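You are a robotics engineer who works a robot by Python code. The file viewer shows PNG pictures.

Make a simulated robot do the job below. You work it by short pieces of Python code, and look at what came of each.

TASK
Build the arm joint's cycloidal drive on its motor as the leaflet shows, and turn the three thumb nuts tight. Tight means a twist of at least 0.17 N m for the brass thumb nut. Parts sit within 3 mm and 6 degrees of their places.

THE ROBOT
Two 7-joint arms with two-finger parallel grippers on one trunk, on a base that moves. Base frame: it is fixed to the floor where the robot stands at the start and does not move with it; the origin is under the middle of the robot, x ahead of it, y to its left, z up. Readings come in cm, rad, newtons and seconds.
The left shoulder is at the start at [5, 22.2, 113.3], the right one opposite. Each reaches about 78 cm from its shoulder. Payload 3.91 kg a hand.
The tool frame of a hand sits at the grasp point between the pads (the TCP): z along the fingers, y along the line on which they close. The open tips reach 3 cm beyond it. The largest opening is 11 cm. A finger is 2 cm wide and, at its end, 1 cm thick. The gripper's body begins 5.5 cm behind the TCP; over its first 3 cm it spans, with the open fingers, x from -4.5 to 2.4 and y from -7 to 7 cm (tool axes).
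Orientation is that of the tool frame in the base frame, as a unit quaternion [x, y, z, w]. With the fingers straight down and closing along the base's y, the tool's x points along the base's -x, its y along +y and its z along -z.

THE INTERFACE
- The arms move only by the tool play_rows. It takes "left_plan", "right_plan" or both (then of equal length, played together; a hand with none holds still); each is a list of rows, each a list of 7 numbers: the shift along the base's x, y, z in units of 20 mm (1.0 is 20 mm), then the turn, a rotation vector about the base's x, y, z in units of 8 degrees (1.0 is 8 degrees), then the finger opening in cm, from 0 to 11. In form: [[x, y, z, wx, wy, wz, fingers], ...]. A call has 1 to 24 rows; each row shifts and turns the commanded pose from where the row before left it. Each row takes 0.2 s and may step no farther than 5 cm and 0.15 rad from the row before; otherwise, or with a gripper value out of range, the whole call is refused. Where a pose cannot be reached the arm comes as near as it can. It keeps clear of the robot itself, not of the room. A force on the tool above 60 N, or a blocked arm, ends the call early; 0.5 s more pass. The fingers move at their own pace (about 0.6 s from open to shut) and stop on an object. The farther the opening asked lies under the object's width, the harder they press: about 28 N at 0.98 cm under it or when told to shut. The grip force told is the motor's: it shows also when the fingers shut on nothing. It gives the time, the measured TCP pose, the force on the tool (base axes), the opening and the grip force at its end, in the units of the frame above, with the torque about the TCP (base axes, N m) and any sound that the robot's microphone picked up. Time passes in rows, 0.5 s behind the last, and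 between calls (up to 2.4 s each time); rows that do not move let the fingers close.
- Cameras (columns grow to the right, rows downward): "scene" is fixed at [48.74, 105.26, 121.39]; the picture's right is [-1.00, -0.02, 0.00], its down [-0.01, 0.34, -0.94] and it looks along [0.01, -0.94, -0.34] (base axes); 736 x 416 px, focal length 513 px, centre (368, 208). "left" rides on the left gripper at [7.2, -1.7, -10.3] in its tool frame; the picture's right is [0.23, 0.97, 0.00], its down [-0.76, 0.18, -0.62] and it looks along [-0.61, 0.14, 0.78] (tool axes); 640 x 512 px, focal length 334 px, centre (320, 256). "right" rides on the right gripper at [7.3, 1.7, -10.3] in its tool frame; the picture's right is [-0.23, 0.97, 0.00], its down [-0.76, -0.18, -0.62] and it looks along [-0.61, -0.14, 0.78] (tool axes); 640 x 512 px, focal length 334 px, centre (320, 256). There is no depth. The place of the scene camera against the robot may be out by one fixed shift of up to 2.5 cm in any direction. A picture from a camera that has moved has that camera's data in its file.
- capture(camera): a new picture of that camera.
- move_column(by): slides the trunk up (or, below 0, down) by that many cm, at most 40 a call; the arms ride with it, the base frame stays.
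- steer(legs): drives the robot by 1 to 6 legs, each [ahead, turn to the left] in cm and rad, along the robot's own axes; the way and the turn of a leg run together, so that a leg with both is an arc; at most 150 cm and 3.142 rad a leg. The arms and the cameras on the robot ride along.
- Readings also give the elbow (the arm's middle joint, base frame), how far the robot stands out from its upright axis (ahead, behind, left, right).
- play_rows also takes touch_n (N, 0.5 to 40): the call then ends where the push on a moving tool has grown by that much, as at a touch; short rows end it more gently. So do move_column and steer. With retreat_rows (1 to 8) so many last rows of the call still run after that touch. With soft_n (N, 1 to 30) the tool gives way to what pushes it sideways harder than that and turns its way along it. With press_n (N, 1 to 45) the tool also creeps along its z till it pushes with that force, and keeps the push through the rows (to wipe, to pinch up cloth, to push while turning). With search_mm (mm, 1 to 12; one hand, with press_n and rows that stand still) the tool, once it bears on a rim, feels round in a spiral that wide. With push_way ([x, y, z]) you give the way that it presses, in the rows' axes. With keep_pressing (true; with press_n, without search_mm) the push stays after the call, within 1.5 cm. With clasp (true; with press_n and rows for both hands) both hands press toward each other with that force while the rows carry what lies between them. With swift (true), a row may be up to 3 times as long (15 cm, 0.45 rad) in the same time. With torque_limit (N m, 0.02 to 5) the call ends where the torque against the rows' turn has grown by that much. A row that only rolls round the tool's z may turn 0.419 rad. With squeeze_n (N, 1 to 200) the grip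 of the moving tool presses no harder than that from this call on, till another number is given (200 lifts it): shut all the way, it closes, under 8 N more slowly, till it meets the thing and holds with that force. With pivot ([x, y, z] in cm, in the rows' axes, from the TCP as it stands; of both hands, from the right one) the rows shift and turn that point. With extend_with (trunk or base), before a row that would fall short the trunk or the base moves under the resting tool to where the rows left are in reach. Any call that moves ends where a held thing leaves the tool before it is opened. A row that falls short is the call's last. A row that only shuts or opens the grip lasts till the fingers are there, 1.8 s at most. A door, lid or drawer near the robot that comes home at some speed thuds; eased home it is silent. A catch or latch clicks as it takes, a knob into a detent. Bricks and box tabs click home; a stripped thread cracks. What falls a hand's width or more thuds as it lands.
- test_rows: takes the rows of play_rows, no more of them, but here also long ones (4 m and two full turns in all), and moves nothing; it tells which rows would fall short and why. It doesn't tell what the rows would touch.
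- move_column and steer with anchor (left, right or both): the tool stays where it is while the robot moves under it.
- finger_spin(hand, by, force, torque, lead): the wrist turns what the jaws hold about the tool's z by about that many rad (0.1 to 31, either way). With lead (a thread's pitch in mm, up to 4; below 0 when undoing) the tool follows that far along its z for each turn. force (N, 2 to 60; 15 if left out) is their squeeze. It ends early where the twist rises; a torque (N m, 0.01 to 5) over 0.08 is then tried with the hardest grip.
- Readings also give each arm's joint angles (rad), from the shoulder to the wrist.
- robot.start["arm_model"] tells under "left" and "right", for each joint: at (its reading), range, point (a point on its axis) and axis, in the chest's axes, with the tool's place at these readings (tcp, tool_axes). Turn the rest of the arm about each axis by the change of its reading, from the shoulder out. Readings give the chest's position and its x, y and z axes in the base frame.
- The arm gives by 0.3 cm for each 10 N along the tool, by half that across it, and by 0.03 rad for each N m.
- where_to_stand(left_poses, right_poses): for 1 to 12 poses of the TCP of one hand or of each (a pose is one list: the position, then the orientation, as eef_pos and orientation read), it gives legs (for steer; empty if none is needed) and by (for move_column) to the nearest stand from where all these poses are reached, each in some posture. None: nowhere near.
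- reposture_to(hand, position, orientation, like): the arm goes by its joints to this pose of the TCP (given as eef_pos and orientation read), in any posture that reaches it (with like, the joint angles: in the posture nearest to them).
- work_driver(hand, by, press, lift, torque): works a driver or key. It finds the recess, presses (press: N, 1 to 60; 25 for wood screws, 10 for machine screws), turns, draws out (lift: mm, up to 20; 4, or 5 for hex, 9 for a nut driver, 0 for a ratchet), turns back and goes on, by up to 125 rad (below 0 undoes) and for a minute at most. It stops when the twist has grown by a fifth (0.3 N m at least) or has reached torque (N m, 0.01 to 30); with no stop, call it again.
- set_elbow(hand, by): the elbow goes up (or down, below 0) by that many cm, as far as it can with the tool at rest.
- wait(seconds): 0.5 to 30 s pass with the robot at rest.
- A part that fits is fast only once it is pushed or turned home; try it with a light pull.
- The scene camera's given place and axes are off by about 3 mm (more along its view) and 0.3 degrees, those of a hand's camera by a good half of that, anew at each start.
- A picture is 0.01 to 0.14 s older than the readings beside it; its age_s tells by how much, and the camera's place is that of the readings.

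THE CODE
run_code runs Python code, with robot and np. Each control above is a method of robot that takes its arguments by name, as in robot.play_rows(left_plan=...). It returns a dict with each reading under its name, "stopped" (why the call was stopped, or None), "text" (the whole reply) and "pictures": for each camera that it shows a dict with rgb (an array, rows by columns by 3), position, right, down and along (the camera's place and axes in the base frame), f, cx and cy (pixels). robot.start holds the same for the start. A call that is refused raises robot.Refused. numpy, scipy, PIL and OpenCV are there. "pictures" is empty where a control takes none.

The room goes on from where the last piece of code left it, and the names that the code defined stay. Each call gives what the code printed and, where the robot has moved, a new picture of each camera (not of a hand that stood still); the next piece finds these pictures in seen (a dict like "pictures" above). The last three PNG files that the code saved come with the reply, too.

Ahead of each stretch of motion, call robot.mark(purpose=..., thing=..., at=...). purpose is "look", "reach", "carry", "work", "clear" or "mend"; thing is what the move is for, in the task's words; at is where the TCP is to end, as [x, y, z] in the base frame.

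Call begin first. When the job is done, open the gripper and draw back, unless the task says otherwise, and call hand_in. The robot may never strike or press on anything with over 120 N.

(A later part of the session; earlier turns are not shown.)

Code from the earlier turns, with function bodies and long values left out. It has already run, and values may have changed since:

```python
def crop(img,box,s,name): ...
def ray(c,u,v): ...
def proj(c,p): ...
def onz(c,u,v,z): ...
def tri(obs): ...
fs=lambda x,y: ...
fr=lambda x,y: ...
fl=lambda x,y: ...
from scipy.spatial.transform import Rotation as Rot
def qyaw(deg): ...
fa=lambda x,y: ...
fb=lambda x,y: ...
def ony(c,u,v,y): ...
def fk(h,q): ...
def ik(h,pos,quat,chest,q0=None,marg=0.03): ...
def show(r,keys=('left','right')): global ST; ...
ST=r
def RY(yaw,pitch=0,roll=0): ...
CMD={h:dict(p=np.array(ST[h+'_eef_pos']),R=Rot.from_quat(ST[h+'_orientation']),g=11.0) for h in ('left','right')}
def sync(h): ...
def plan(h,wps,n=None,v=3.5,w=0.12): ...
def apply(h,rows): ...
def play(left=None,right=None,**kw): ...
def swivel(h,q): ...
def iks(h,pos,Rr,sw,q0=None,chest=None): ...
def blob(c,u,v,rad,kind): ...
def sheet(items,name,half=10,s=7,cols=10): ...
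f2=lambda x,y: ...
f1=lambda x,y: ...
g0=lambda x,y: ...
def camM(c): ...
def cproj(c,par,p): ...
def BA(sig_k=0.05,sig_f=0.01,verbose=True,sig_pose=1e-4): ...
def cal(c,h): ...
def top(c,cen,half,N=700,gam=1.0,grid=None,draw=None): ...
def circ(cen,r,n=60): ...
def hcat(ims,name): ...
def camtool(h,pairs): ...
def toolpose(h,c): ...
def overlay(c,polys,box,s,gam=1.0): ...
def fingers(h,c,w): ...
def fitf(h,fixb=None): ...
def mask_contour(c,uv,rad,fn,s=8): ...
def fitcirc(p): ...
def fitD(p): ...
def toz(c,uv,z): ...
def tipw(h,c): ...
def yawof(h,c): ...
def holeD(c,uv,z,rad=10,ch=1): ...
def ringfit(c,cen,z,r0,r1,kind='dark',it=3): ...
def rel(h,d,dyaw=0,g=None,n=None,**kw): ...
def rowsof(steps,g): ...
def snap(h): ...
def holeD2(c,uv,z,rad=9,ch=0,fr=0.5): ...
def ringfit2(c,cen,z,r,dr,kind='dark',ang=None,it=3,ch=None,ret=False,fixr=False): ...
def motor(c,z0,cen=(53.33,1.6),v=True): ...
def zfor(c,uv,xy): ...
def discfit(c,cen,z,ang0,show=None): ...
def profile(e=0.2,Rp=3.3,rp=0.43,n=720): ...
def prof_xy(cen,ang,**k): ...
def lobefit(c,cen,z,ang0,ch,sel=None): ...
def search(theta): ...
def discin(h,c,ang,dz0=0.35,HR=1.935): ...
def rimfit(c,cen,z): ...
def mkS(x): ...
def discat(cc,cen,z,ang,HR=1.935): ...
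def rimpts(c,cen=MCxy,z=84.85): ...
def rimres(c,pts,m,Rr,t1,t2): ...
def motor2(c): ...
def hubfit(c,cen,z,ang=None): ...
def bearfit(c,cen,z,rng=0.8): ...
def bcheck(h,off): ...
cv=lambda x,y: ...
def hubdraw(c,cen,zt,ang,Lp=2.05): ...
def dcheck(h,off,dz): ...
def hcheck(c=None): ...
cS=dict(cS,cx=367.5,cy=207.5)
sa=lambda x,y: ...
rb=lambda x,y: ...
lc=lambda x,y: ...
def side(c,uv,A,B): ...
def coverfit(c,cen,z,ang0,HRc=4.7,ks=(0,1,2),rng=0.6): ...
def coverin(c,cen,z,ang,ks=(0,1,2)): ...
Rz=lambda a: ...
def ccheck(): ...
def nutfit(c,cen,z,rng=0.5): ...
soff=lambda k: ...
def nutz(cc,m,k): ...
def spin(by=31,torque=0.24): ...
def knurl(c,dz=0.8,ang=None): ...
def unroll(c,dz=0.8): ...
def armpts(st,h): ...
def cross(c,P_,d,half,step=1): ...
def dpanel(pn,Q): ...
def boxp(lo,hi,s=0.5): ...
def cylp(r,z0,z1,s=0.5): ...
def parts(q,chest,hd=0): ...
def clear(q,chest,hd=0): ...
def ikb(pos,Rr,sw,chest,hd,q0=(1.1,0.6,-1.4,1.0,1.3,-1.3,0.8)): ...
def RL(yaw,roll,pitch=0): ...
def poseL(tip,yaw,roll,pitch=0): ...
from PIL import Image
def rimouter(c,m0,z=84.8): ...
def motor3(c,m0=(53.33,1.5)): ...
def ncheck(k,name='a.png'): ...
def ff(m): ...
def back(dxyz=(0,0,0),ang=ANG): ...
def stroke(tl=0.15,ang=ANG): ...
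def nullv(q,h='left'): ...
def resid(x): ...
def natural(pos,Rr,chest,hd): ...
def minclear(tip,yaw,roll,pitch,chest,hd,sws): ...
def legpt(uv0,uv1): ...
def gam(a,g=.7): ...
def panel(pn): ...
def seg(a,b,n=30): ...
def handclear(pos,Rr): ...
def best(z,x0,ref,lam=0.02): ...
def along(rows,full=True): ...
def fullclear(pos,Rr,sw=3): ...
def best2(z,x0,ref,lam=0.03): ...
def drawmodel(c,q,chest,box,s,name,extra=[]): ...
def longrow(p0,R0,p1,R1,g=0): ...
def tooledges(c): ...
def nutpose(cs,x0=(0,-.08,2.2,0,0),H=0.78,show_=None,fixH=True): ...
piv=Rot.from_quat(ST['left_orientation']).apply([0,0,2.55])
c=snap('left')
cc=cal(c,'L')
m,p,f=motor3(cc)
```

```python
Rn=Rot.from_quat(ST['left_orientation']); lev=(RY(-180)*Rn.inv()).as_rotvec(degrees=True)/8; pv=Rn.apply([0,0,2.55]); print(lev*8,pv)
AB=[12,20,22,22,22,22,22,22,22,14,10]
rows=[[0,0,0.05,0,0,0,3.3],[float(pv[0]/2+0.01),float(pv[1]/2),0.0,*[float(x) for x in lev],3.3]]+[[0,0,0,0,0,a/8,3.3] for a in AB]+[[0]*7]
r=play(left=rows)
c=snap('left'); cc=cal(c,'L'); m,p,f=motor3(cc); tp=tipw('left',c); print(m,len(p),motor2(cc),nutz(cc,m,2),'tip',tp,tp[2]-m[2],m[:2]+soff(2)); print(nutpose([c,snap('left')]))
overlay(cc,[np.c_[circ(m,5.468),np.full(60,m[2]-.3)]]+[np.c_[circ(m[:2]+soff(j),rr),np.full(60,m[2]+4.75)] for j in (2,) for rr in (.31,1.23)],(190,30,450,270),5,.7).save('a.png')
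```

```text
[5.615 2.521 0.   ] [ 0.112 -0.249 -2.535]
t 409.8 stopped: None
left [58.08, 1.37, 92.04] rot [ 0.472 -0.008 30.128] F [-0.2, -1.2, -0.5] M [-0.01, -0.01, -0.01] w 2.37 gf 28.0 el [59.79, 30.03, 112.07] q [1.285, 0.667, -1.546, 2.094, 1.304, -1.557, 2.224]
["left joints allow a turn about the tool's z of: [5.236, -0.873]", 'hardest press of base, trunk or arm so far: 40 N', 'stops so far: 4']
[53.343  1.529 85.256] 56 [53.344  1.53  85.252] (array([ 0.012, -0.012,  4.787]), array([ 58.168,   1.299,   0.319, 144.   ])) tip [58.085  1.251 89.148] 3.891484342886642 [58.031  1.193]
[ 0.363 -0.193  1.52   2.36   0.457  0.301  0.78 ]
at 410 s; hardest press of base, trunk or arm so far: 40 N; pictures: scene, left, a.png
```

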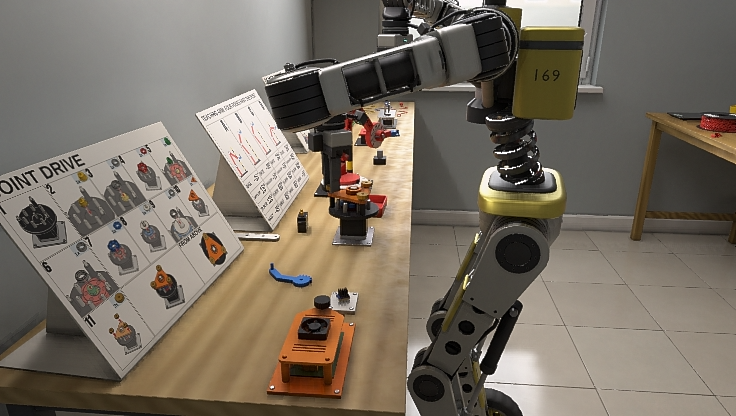

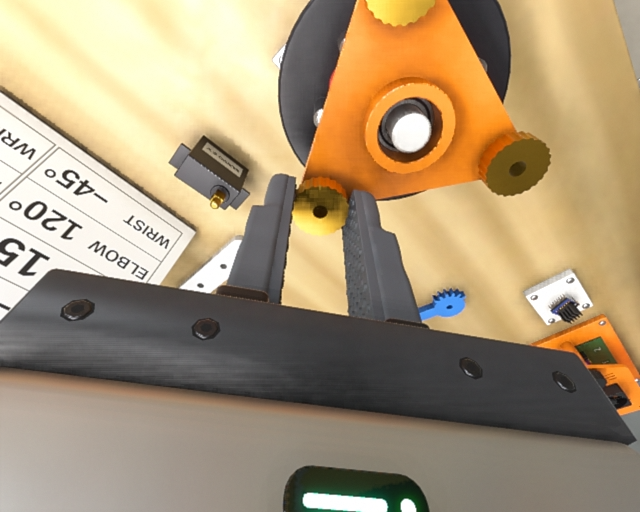

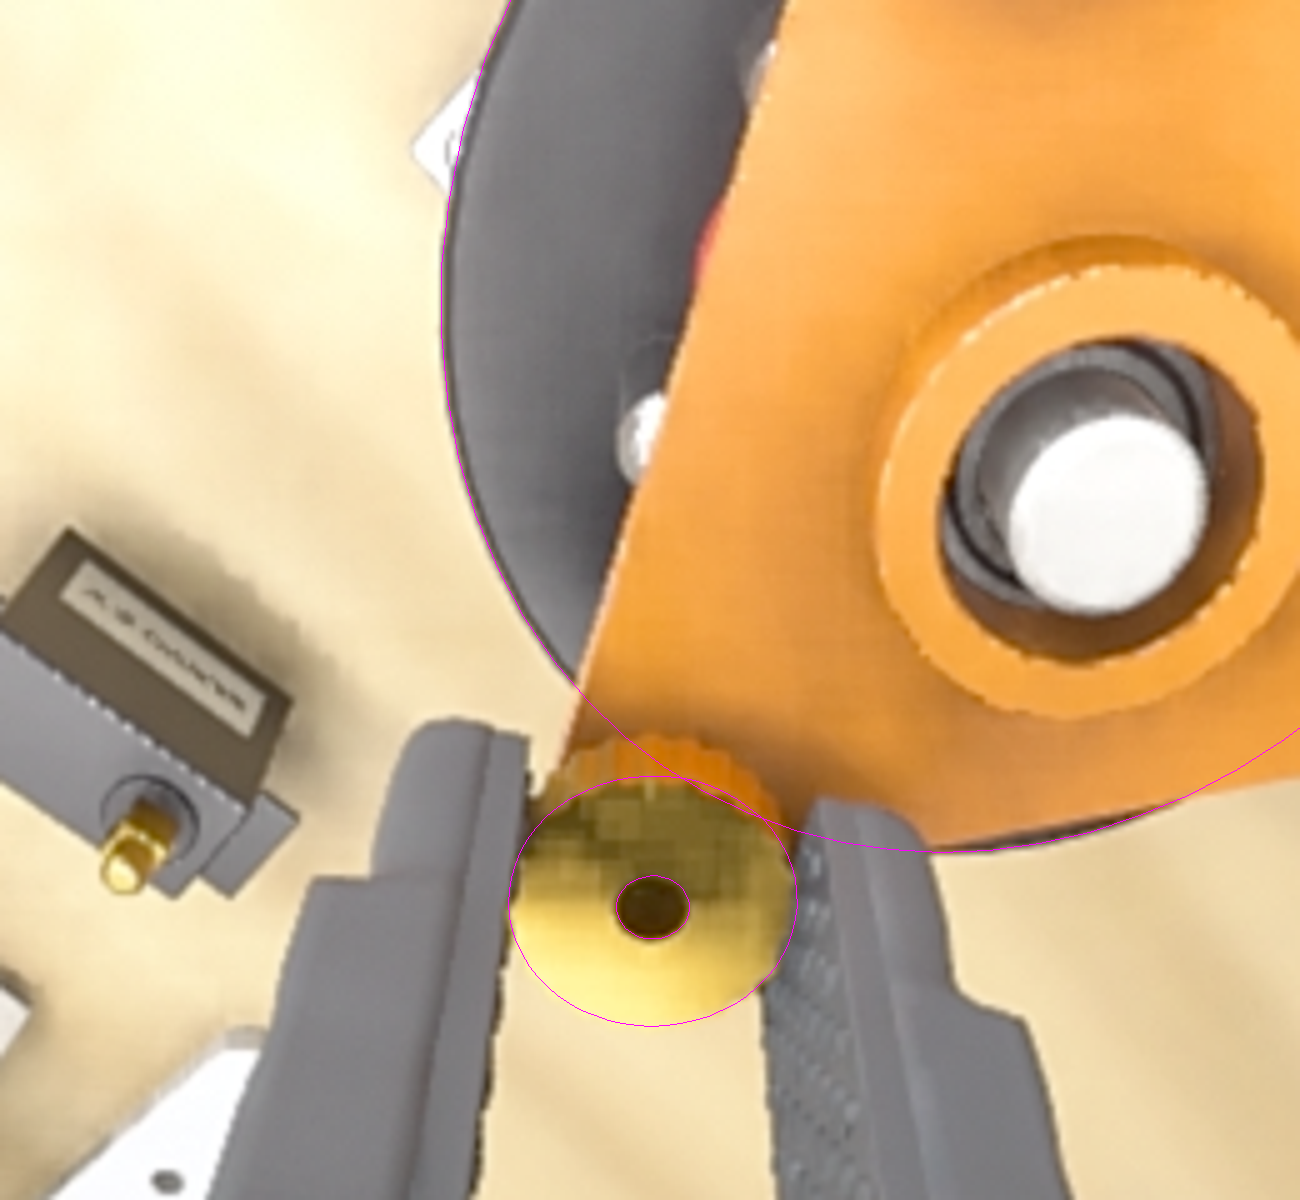

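```python
AN=[12,20,22,22,22,22,22,22,22,22,22,19,11]; tot=np.pi
r=stroke(0.15,AN); tot+=np.radians(sum(AN))
for i in range(5):
    if r['stopped'] or abs(r['left_force'][2])>8 or np.hypot(*r['left_force'][:2])>7 or abs(r['left_moment'][2])>0.11: break
    r=back(ang=AN)
    if r['stopped']: break
    r=stroke(0.15,AN); tot+=np.radians(sum(AN)); print('turned at most',round(tot,1),r['chest position'])
c4=snap('left'); print(yawof('left',c4),knurl(c4,0.75))
```

```text
t 412.8 stopped: None
left [58.14, 1.33, 91.87] rot [  0.401  -0.319 130.097] F [-0.2, -1.8, 0.8] M [-0.02, 0.02, 0.03] w 2.37 gf 28.2 el [60.76, 29.32, 117.55] q [1.515, 0.649, -1.824, 2.093, 1.391, -1.342, -2.274]
["left joints allow a turn about the tool's z of: [0.698, -5.411]", 'hardest press of base, trunk or arm so far: 40 N', 'stops so far: 4']
t 416.7 stopped: None
left [58.15, 1.31, 91.83] rot [ 0.191 -0.17  30.128] F [-0.2, 0.3, 0.1] M [0.01, -0.04, 0.01] w 2.38 gf 28.2 el [59.44, 29.92, 110.86] q [1.197, 0.661, -1.482, 2.089, 1.243, -1.597, 2.211]
["left joints allow a turn about the tool's z of: [5.236, -0.873]", 'hardest press of base, trunk or arm so far: 40 N', 'stops so far: 4']
t 419.7 stopped: None
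left [58.12, 1.37, 91.79] rot [  0.2    -0.16  130.201] F [0.0, 1.3, 0.1] M [-0.02, -0.03, 0.02] w 2.38 gf 28.0 el [61.14, 29.59, 117.61] q [1.51, 0.649, -1.82, 2.091, 1.388, -1.346, -2.272]
["left joints allow a turn about the tool's z of: [0.698, -5.411]", 'hardest press of base, trunk or arm so far: 40 N', 'stops so far: 4']
turned at most 12.2 [21.99, 0.03, 119.55]
t 423.7 stopped: None
left [58.13, 1.33, 91.83] rot [ 0.442 -0.119 30.128] F [-0.5, 1.7, 0.7] M [-0.01, 0.01, -0.01] w 2.39 gf 27.8 el [59.67, 29.97, 111.08] q [1.203, 0.661, -1.489, 2.086, 1.251, -1.593, 2.208]
["left joints allow a turn about the tool's z of: [5.236, -0.873]", 'hardest press of base, trunk or arm so far: 40 N', 'stops so far: 4']
t 426.7 stopped: None
left [58.14, 1.36, 91.76] rot [  0.457  -0.167 130.049] F [0.9, 0.8, 3.0] M [0.0, 0.0, 0.05] w 2.39 gf 27.6 el [60.93, 29.59, 117.5] q [1.524, 0.649, -1.829, 2.091, 1.4, -1.339, -2.276]
["left joints allow a turn about the tool's z of: [0.698, -5.585]", 'hardest press of base, trunk or arm so far: 40 N', 'stops so far: 4']
turned at most 16.8 [21.86, -0.03, 119.3]
t 430.7 stopped: None
left [58.03, 1.34, 91.52] rot [ 0.221 -0.06  30.128] F [0.8, -2.6, 0.0] M [-0.08, -0.07, 0.02] w 2.34 gf 27.8 el [59.4, 30.35, 110.82] q [1.203, 0.665, -1.497, 2.087, 1.244, -1.58, 2.208]
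["left joints allow a turn about the tool's z of: [5.236, -0.873]", 'hardest press of base, trunk or arm so far: 40 N', 'stops so far: 4']
t 433.7 stopped: None
left [58.12, 1.28, 91.54] rot [  0.312   0.145 130.202] F [-0.3, 0.2, 2.1] M [-0.01, 0.02, 0.02] w 2.34 gf 27.9 el [60.88, 29.19, 117.61] q [1.504, 0.644, -1.838, 2.086, 1.372, -1.328, -2.272]
["left joints allow a turn about the tool's z of: [0.698, -5.585]", 'hardest press of base, trunk or arm so far: 40 N', 'stops so far: 4']
turned at most 21.3 [21.95, -0.04, 119.96]
t 437.6 stopped: None
left [58.16, 1.32, 91.5] rot [ 0.221 -0.06  30.158] F [0.0, -0.9, -0.3] M [-0.1, -0.01, 0.02] w 2.34 gf 27.6 el [59.5, 30.12, 110.95] q [1.218, 0.663, -1.508, 2.087, 1.257, -1.578, 2.215]
["left joints allow a turn about the tool's z of: [5.236, -0.873]", 'hardest press of base, trunk or arm so far: 40 N', 'stops so far: 4']
t 441.0 stopped: stopped in row 13 (left hand): the torque grew by the amount asked; the commanded pose is now the measured one
left [58.06, 1.38, 91.43] rot [  0.362   0.021 136.567] F [0.3, -0.5, -0.1] M [0.01, -0.01, -0.12] w 2.34 gf 28.2 el [61.15, 29.39, 117.05] q [1.482, 0.648, -1.817, 2.082, 1.36, -1.342, -2.162]
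["left joints allow a turn about the tool's z of: [0.873, -5.236]", 'hardest press of base, trunk or arm so far: 40 N', 'stops so far: 4', 'stopped in row 13 (left hand): the torque grew by the amount asked; the commanded pose is now the measured one']
turned at most 25.8 [22.04, 0.05, 119.84]
[  0.161  -0.011 136.661] [(24, {24: (np.float64(2.9), 1.4), 26: (np.float64(2.0), 12.4), 28: (np.float64(0.6), 4.6), 30: (np.float64(1.1), 1.0)}), (24, {24: (np.float64(3.5), 1.2), 26: (np.float64(2.5), 11.9), 28: (np.float64(0.3), 10.7), 30: (np.float64(0.9), 11.1)})]
at 441 s; hardest press of base, trunk or arm so far: 40 N; pictures: scene, left
```

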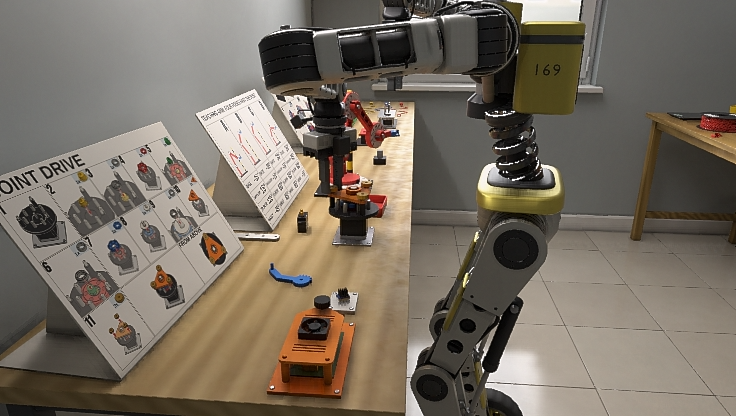

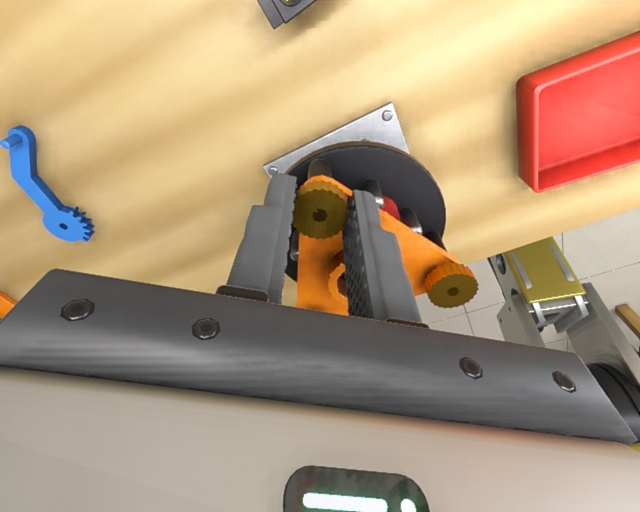

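```python
r=back((0,0,0.1),ang=[12,20,22,22,14,8])
c5=snap('left'); print(yawof('left',c5),knurl(c5,0.8))
r=play(left=[[0,0,0,0,0,-a/8,0] for a in [4,7,7,7,7,6,6,5,3]],torque_limit=0.3)
c6=snap('left'); print(yawof('left',c6),knurl(c6,0.8))
```

```text
t 443.2 stopped: None
left [58.11, 1.4, 91.52] rot [   0.406   -0.213 -124.718] F [-0.7, -0.6, 0.1] M [0.02, 0.02, -0.01] w 2.34 gf 28.0 el [60.21, 29.85, 114.56] q [1.353, 0.668, -1.681, 2.089, 1.292, -1.442, -0.459]
["left joints allow a turn about the tool's z of: [2.618, -3.665]", 'hardest press of base, trunk or arm so far: 40 N', 'stops so far: 4']
[   0.4     -0.083 -124.798] [(24, {24: (np.float64(5.7), 9.5), 26: (np.float64(4.2), 12.9), 28: (np.float64(1.7), 2.6), 30: (np.float64(0.9), 5.1)}), (20, {24: (np.float64(2.8), 9.1), 26: (np.float64(1.7), 2.5), 28: (np.float64(2.0), 10.2), 30: (np.float64(0.6), 6.4)})]
t 447.8 stopped: None
left [58.14, 1.26, 91.5] rot [   0.006    0.229 -176.792] F [-0.1, 3.4, 0.5] M [0.1, 0.03, 0.23] w 2.34 gf 27.2 el [60.69, 29.57, 116.31] q [1.429, 0.656, -1.751, 2.091, 1.335, -1.398, -1.351]
["left joints allow a turn about the tool's z of: [1.571, -4.538]", 'hardest press of base, trunk or arm so far: 40 N', 'stops so far: 4']
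[   0.025    0.164 -176.784] [(24, {24: (np.float64(1.7), 2.0), 26: (np.float64(0.7), 4.0), 28: (np.float64(0.5), 9.8), 30: (np.float64(0.4), 11.7)}), (22, {24: (np.float64(1.7), 2.2), 26: (np.float64(2.1), 1.7), 28: (np.float64(0.9), 4.6), 30: (np.float64(1.0), 7.4)})]
at 448 s; hardest press of base, trunk or arm so far: 40 N; pictures: scene, left
```

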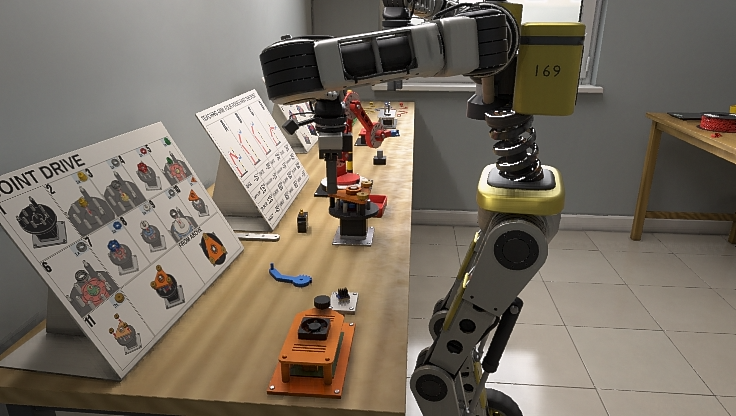

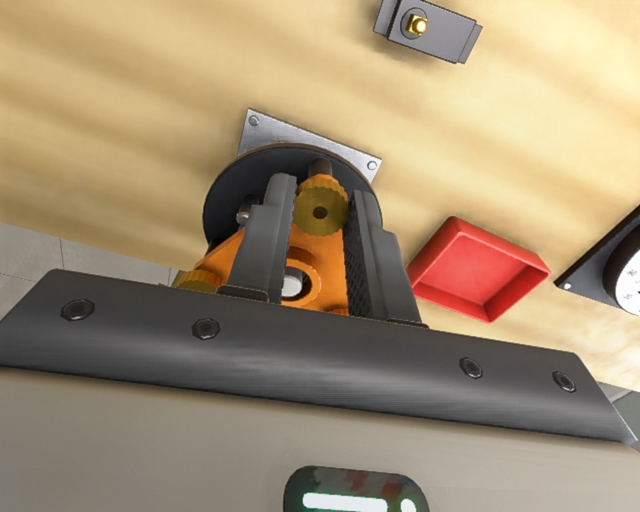

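```python
r=play(left=[[0,0.01,0,0,0,-a/8,0] for a in [4,6]]+[[0,0,0,0,0,-a/8,0] for a in [5,3]],torque_limit=0.15)
c7=snap('left'); print(yawof('left',c7),knurl(c7,0.8))
hcat([overlay(cal(k_,'L'),[],(285,165,355,245),7,.7) for k_ in (c5,c6,c7)],'a.png')
```

```text
t 448.8 stopped: None
left [58.13, 1.33, 91.57] rot [  0.341   0.044 165.409] F [0.2, -1.5, -0.2] M [-0.01, -0.01, 0.27] w 2.35 gf 28.0 el [60.58, 29.37, 116.6] q [1.456, 0.656, -1.785, 2.089, 1.344, -1.365, -1.662]
["left joints allow a turn about the tool's z of: [1.222, -4.887]", 'hardest press of base, trunk or arm so far: 40 N', 'stops so far: 4']
[  0.181   0.077 165.503] [(24, {24: (np.float64(1.4), 14.5), 26: (np.float64(0.8), 0.9), 28: (np.float64(0.7), 4.1), 30: (np.float64(0.8), 4.9)}), (25, {24: (np.float64(2.1), 0.5), 26: (np.float64(2.2), 12.9), 28: (np.float64(0.9), 12.2), 30: (np.float64(0.4), 3.4)})]
at 449 s; hardest press of base, trunk or arm so far: 40 N; pictures: scene, left, a.png
```

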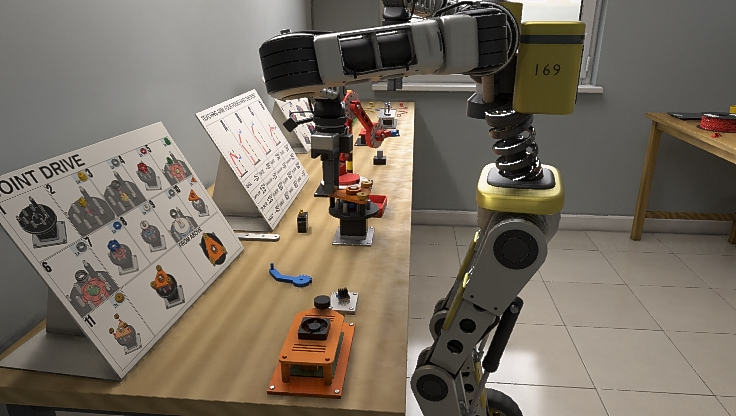

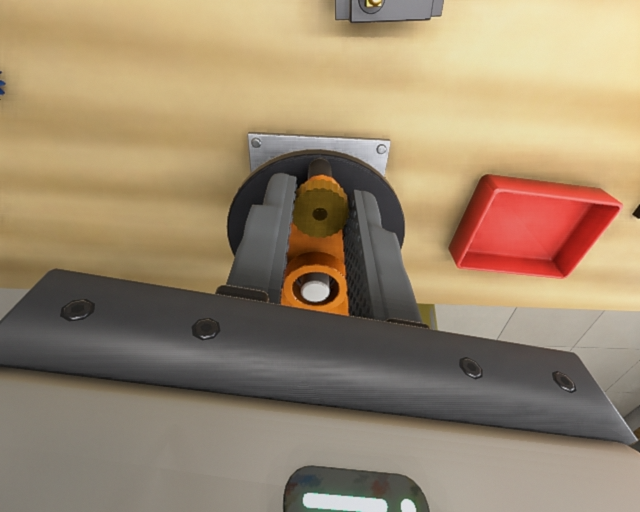

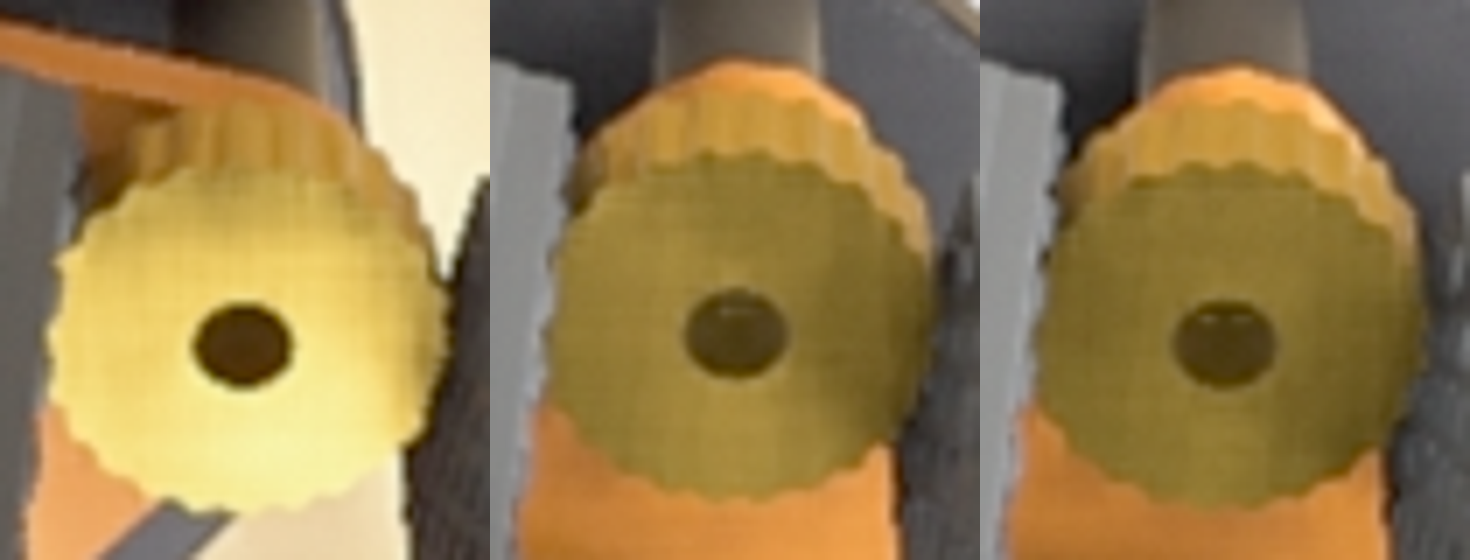

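```python
robot.mark(purpose='reach',thing='first brass thumb nut',at=[51.38,5.9,91.6])
sync('left'); CMD['left']['p']=np.array([58.12,1.33,91.53]); CMD['left']['g']=3.3; Rk=CMD['left']['R']
rows=[[0,0,0,0,0,0,3.3]]+plan('left',[((58.1,1.35,93.2),None,3.3),((56.6,2.4,94.1),None,3.3),((52.6,5.1,94.1),None,3.3),((51.4,5.88,93.3),None,3.3),((51.38,5.9,92.8),None,3.3)],n=10,v=2)
r=play(left=rows+[[0,0,0,0,0,0,3.3]])
c=snap('left'); cc=cal(c,'L'); tp=tipw('left',c); m,p,f=motor3(cc); x=nutfit(cc,m[:2]+soff(0),m[2]+4.47,0.4); print(m,len(p),motor2(cc),'nut',x,'tip',tp,'need',x[:2]-tp[:2],tp[2]-m[2])
overlay(cc,[np.c_[circ(m,5.468),np.full(60,m[2]-.3)],np.c_[circ(x,1.23),np.full(60,m[2]+4.47)]],(200,60,520,300),4,.7).save('a.png')
```

```text
t 451.6 stopped: None
left [51.31, 5.85, 92.79] rot [  0.227   0.03  164.94 ] F [0.2, 0.8, -0.9] M [0.0, -0.01, 0.04] w 3.26 gf 0.0 el [59.42, 33.62, 116.35] q [1.445, 0.794, -1.806, 2.409, 1.264, -1.417, -1.485]
["left joints allow a turn about the tool's z of: [1.571, -4.712]", 'hardest press of base, trunk or arm so far: 40 N', 'stops so far: 4']
[53.627  1.732 85.119] 49 [53.63   1.736 85.124] nut [ 51.592   5.974   0.314 144.   ] tip [51.516  5.981 89.895] need [ 0.076 -0.007] 4.775895787994983
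at 452 s; hardest press of base, trunk or arm so far: 40 N; pictures: scene, left, a.png
```

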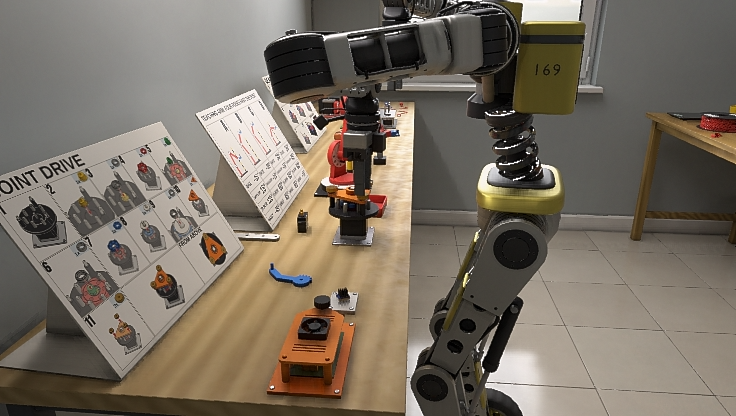

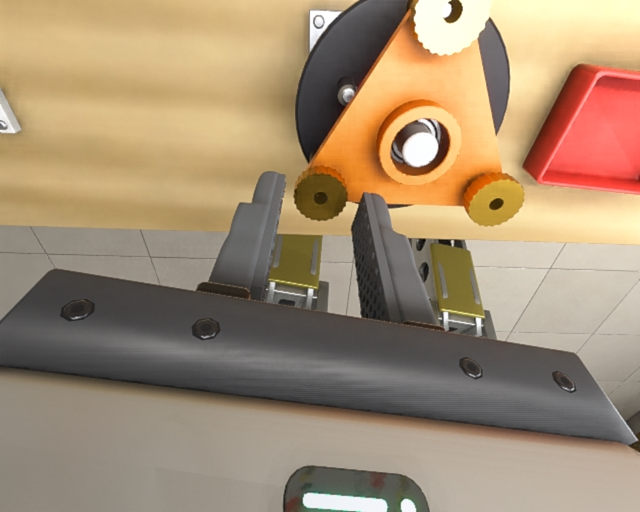

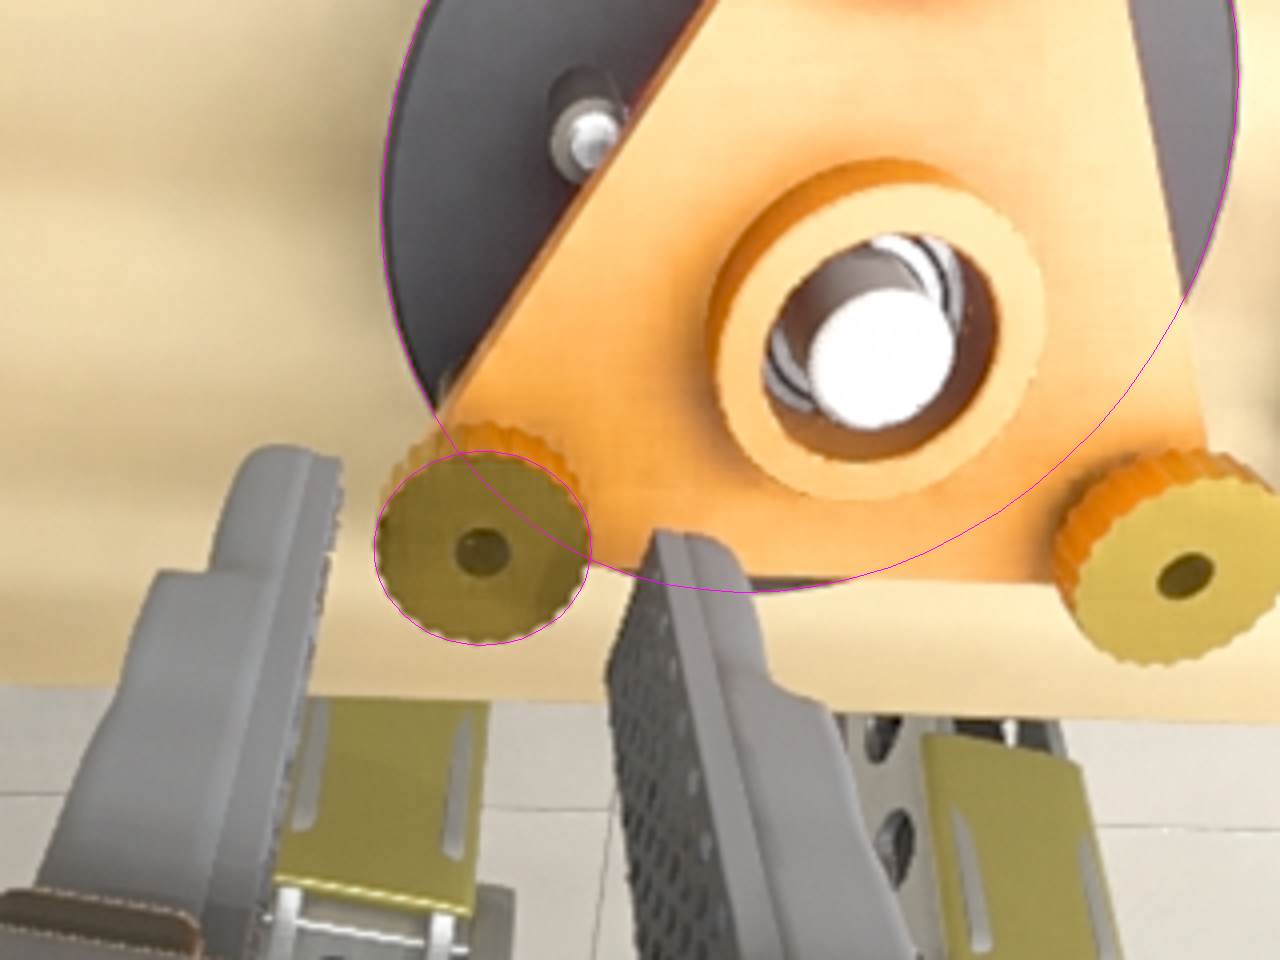

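```python
r=play(left=rowsof([(0.05,0,-0.6),(0.02,0,-0.5),(0,0,-0.13)],3.3)+[[0]*7])
c8=snap('left'); print(yawof('left',c8),knurl(c8,0.85))
robot.mark(purpose='work',thing='first brass thumb nut',at=[51.42,5.9,91.57])
r=play(left=[[0,0,0,0,0,-a/8,0] for a in [3,5,5,4,2]],torque_limit=0.3)
c9=snap('left'); print(yawof('left',c9),knurl(c9,0.85))
hcat([overlay(cal(k_,'L'),[],(285,165,355,245),7,.7) for k_ in (c8,c9)],'a.png')
```

```text
t 453.0 stopped: None
left [51.44, 5.93, 91.51] rot [  0.341   0.045 164.94 ] F [0.0, -1.4, 0.1] M [-0.06, -0.04, 0.01] w 2.38 gf 27.8 el [59.13, 33.52, 115.74] q [1.435, 0.794, -1.813, 2.4, 1.251, -1.41, -1.492]
["left joints allow a turn about the tool's z of: [1.571, -4.712]", 'hardest press of base, trunk or arm so far: 40 N', 'stops so far: 4']
[  0.2     0.079 164.999] [(24, {24: (np.float64(8.7), 1.7), 26: (np.float64(4.7), 1.7), 28: (np.float64(1.4), 5.9), 30: (np.float64(1.6), 6.2)}), (23, {24: (np.float64(1.6), 2.7), 26: (np.float64(1.0), 1.1), 28: (np.float64(0.5), 1.3), 30: (np.float64(0.6), 3.8)})]
t 454.2 stopped: stopped in row 3 (left hand): the torque grew by the amount asked; the commanded pose is now the measured one
left [51.45, 5.91, 91.5] rot [  0.315   0.18  157.403] F [-0.4, -0.3, -0.1] M [0.01, -0.03, -0.08] w 2.38 gf 28.4 el [59.32, 33.1, 116.04] q [1.443, 0.794, -1.82, 2.398, 1.253, -1.403, -1.623]
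["left joints allow a turn about the tool's z of: [1.396, -4.887]", 'hardest press of base, trunk or arm so far: 40 N', 'stops so far: 4', 'stopped in row 3 (left hand): the torque grew by the amount asked; the commanded pose is now the measured one']
[  0.376   0.105 157.454] [(24, {24: (np.float64(8.4), 8.5), 26: (np.float64(4.3), 7.1), 28: (np.float64(1.5), 11.2), 30: (np.float64(1.6), 10.4)}), (23, {24: (np.float64(1.9), 10.0), 26: (np.float64(1.1), 7.8), 28: (np.float64(0.4), 8.3), 30: (np.float64(0.3), 8.9)})]
at 454 s; hardest press of base, trunk or arm so far: 40 N; pictures: scene, left, a.png
```

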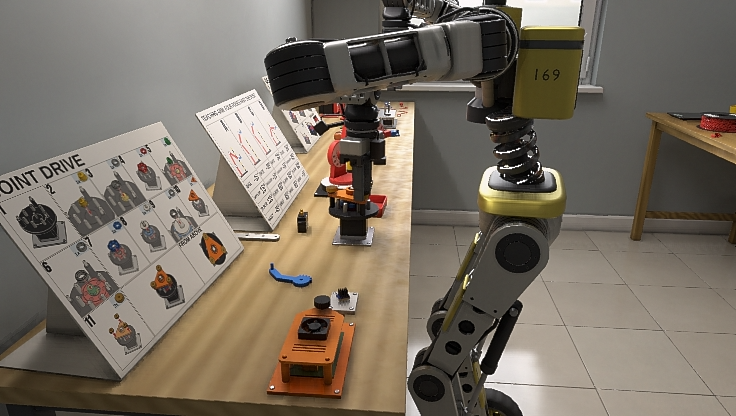

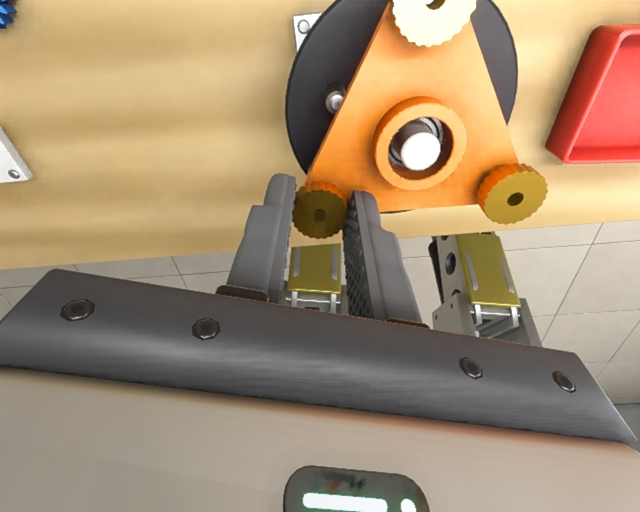

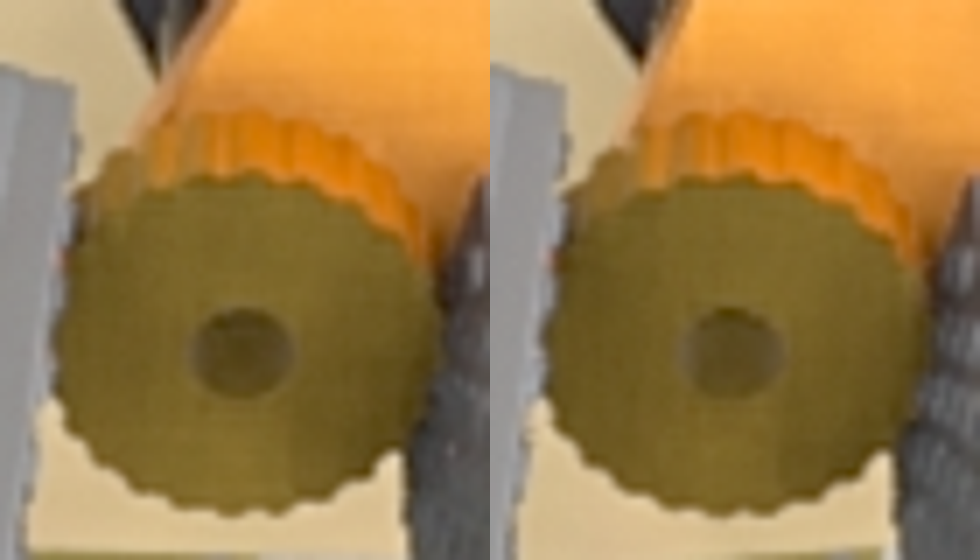

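```python
robot.mark(purpose='clear',thing='cycloidal drive',at=[58.0,14.0,104.0])
sync('left'); CMD['left']['g']=3.3
rows=[[0,0,0,0,0,0,3.3]]+plan('left',[((51.45,5.92,94.5),None,3.3),((53.5,8.5,99.5),None,5),((58,14,104),None,6)],n=9)
r=play(left=rows)
F1=snap('left'); S=np.mean([snap('scene')['rgb'].astype(np.float32) for i in range(6)],0).astype(np.uint8)
overlay(dict(cS,rgb=S),[],(315,165,395,252),12,.7).save('a.png')
d=np.abs(S.astype(int)-robot.start['pictures']['scene']['rgb'].astype(int)).sum(2)
hcat([Image.fromarray(robot.start['pictures']['scene']['rgb'][:,:420]).resize((840,832),Image.BICUBIC),Image.fromarray(S[:,:420]).resize((840,832),Image.BICUBIC)],'b.png')
```

```text
t 456.9 stopped: None
left [57.95, 14.1, 104.2] rot [  0.54    0.224 157.628] F [1.0, 0.0, 0.1] M [-0.01, 0.03, -0.01] w 5.99 gf 0.1 el [52.42, 42.63, 120.79] q [1.714, 1.185, -1.557, 2.351, 1.714, -1.627, -2.089]
["left joints allow a turn about the tool's z of: [0.873, -5.061]", 'hardest press of base, trunk or arm so far: 40 N', 'stops so far: 4']
at 457 s; hardest press of base, trunk or arm so far: 40 N; pictures: scene, left, a.png, b.png
```

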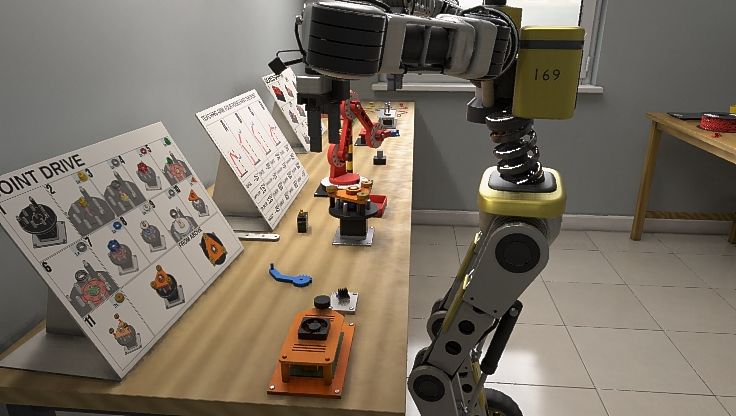

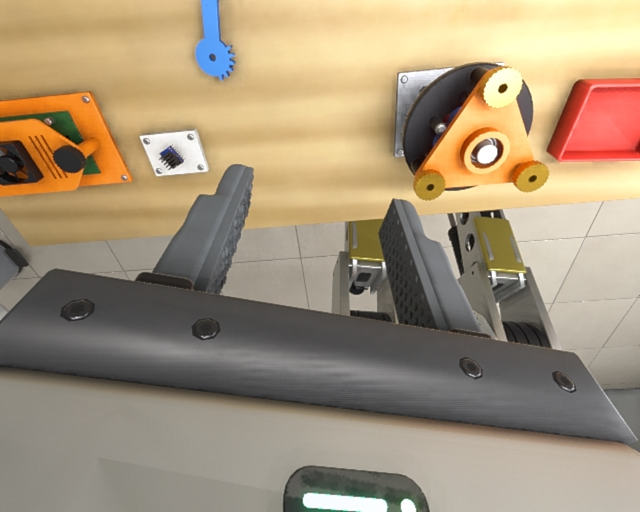

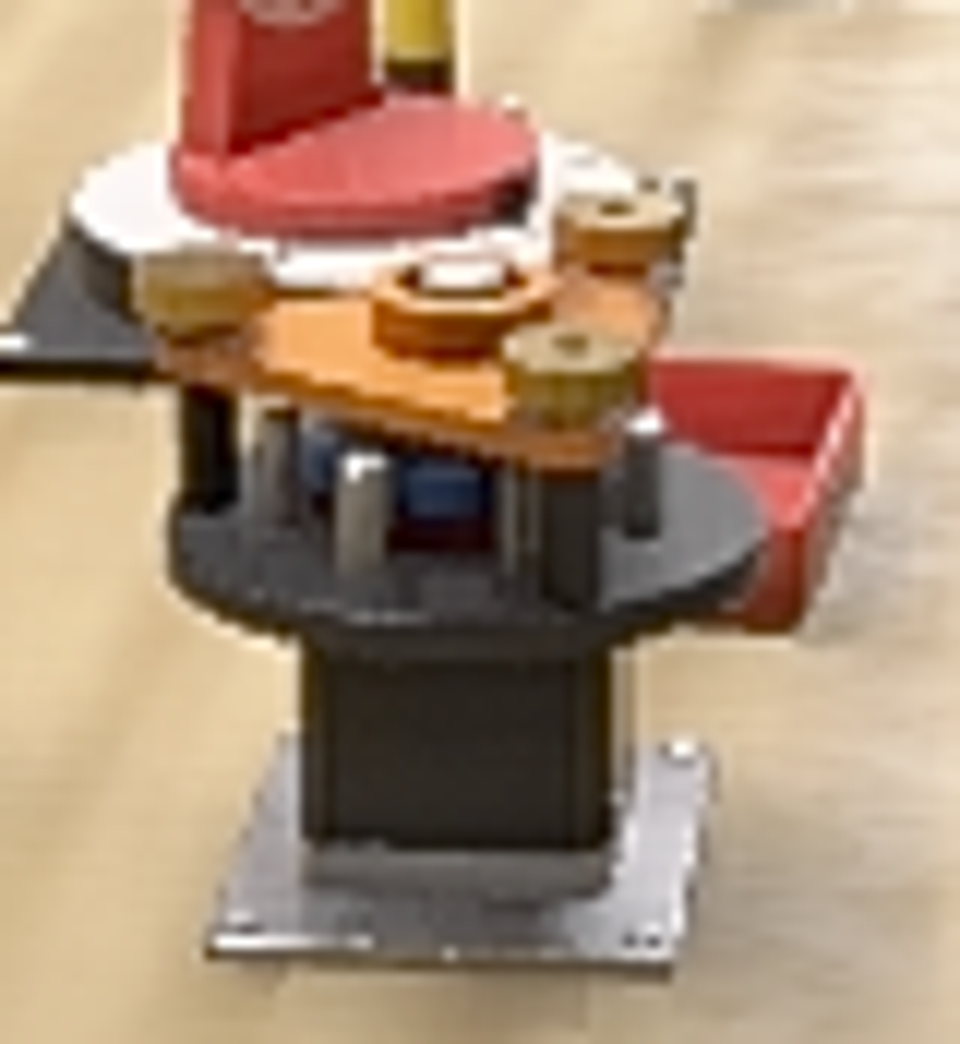

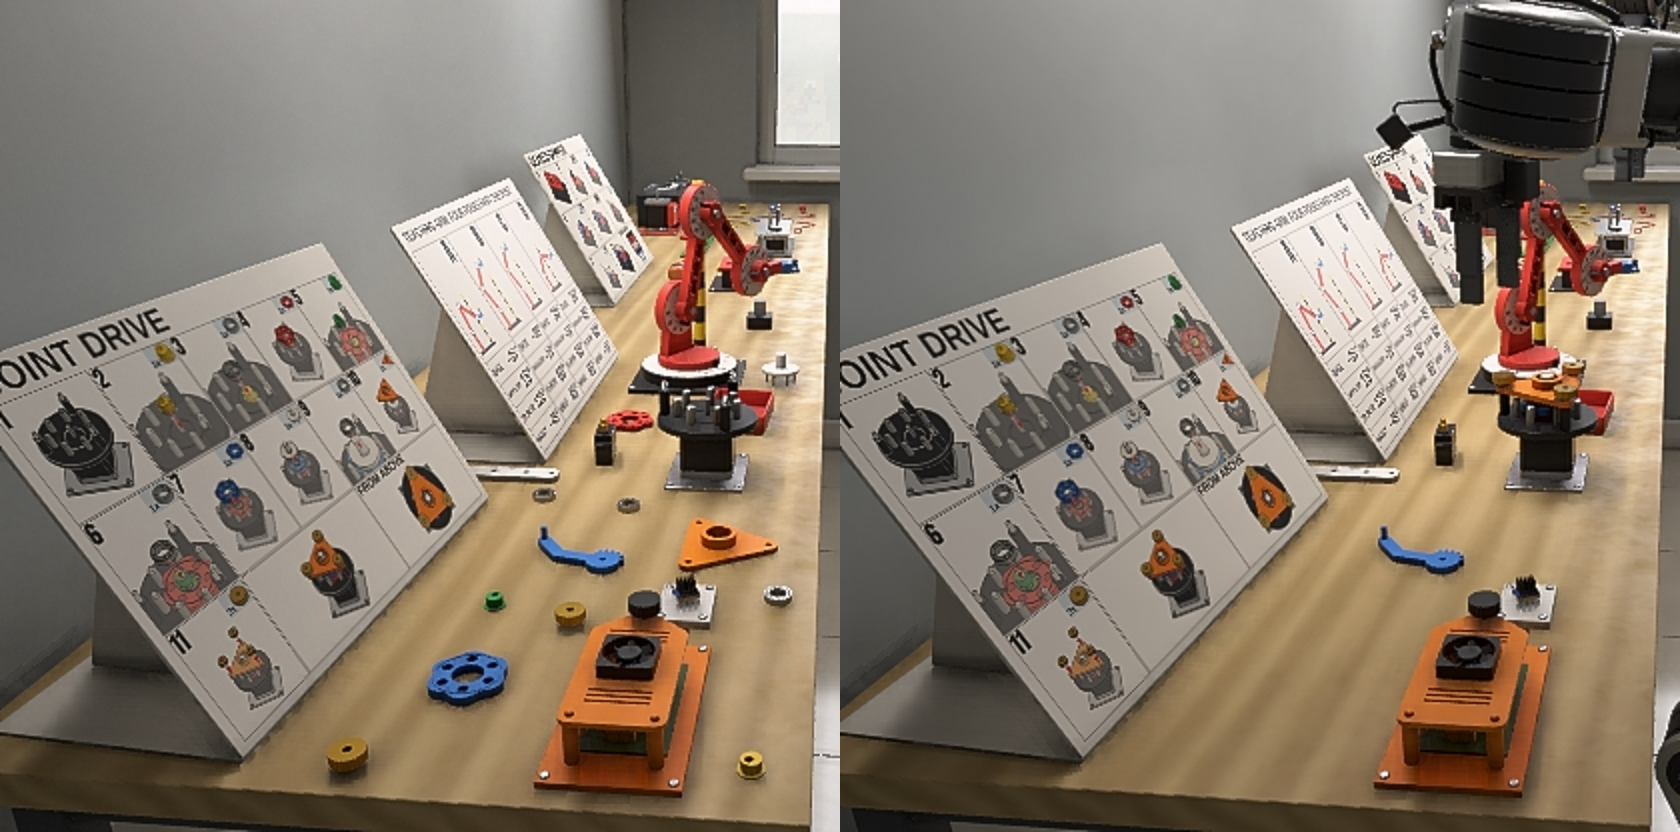

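```python
cF=cal(F1,'L'); m,p,f=motor3(cF); print(m,len(p))
for k in range(3): print(k,nutz(cF,m,k))
overlay(cF,[np.c_[circ(m[:2]+soff(j),rr),np.full(60,m[2]+4.47)] for j in range(3) for rr in (.31,1.23)],(385,50,565,215),6,.8).save('a.png')
```

```text
[53.717  1.818 85.414] 47
0 (array([-0.001,  0.001,  4.444]), array([ 51.695,   6.063,   0.29 , 127.   ]))
1 (array([-0.027,  0.026,  4.422]), array([ 51.1  ,  -2.001,   0.299, 126.   ]))
2 (array([-0.041,  0.025,  4.497]), array([ 58.365,   1.508,   0.292, 127.   ]))
at 457 s; hardest press of base, trunk or arm so far: 40 N; pictures: a.png
```

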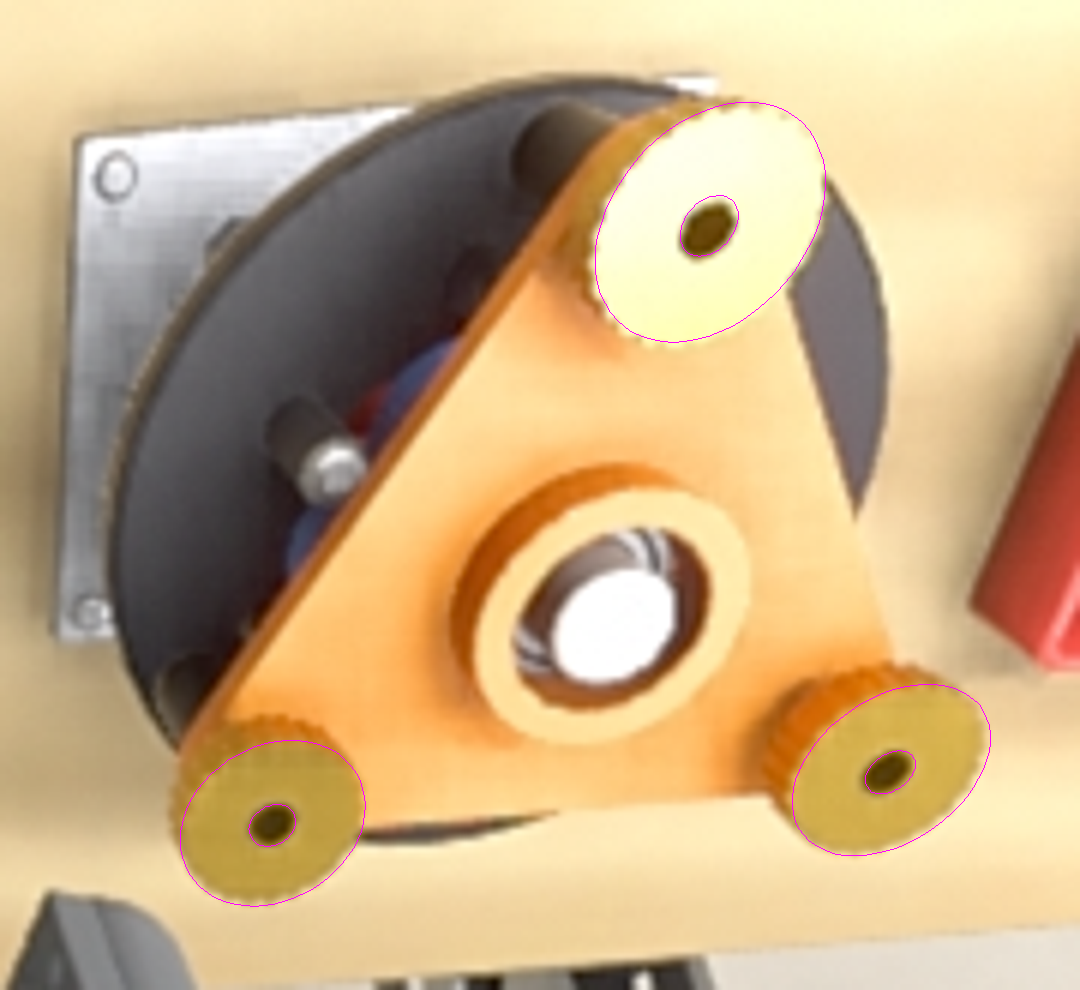

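Request:
hand_in()

```text
Handed in.
```

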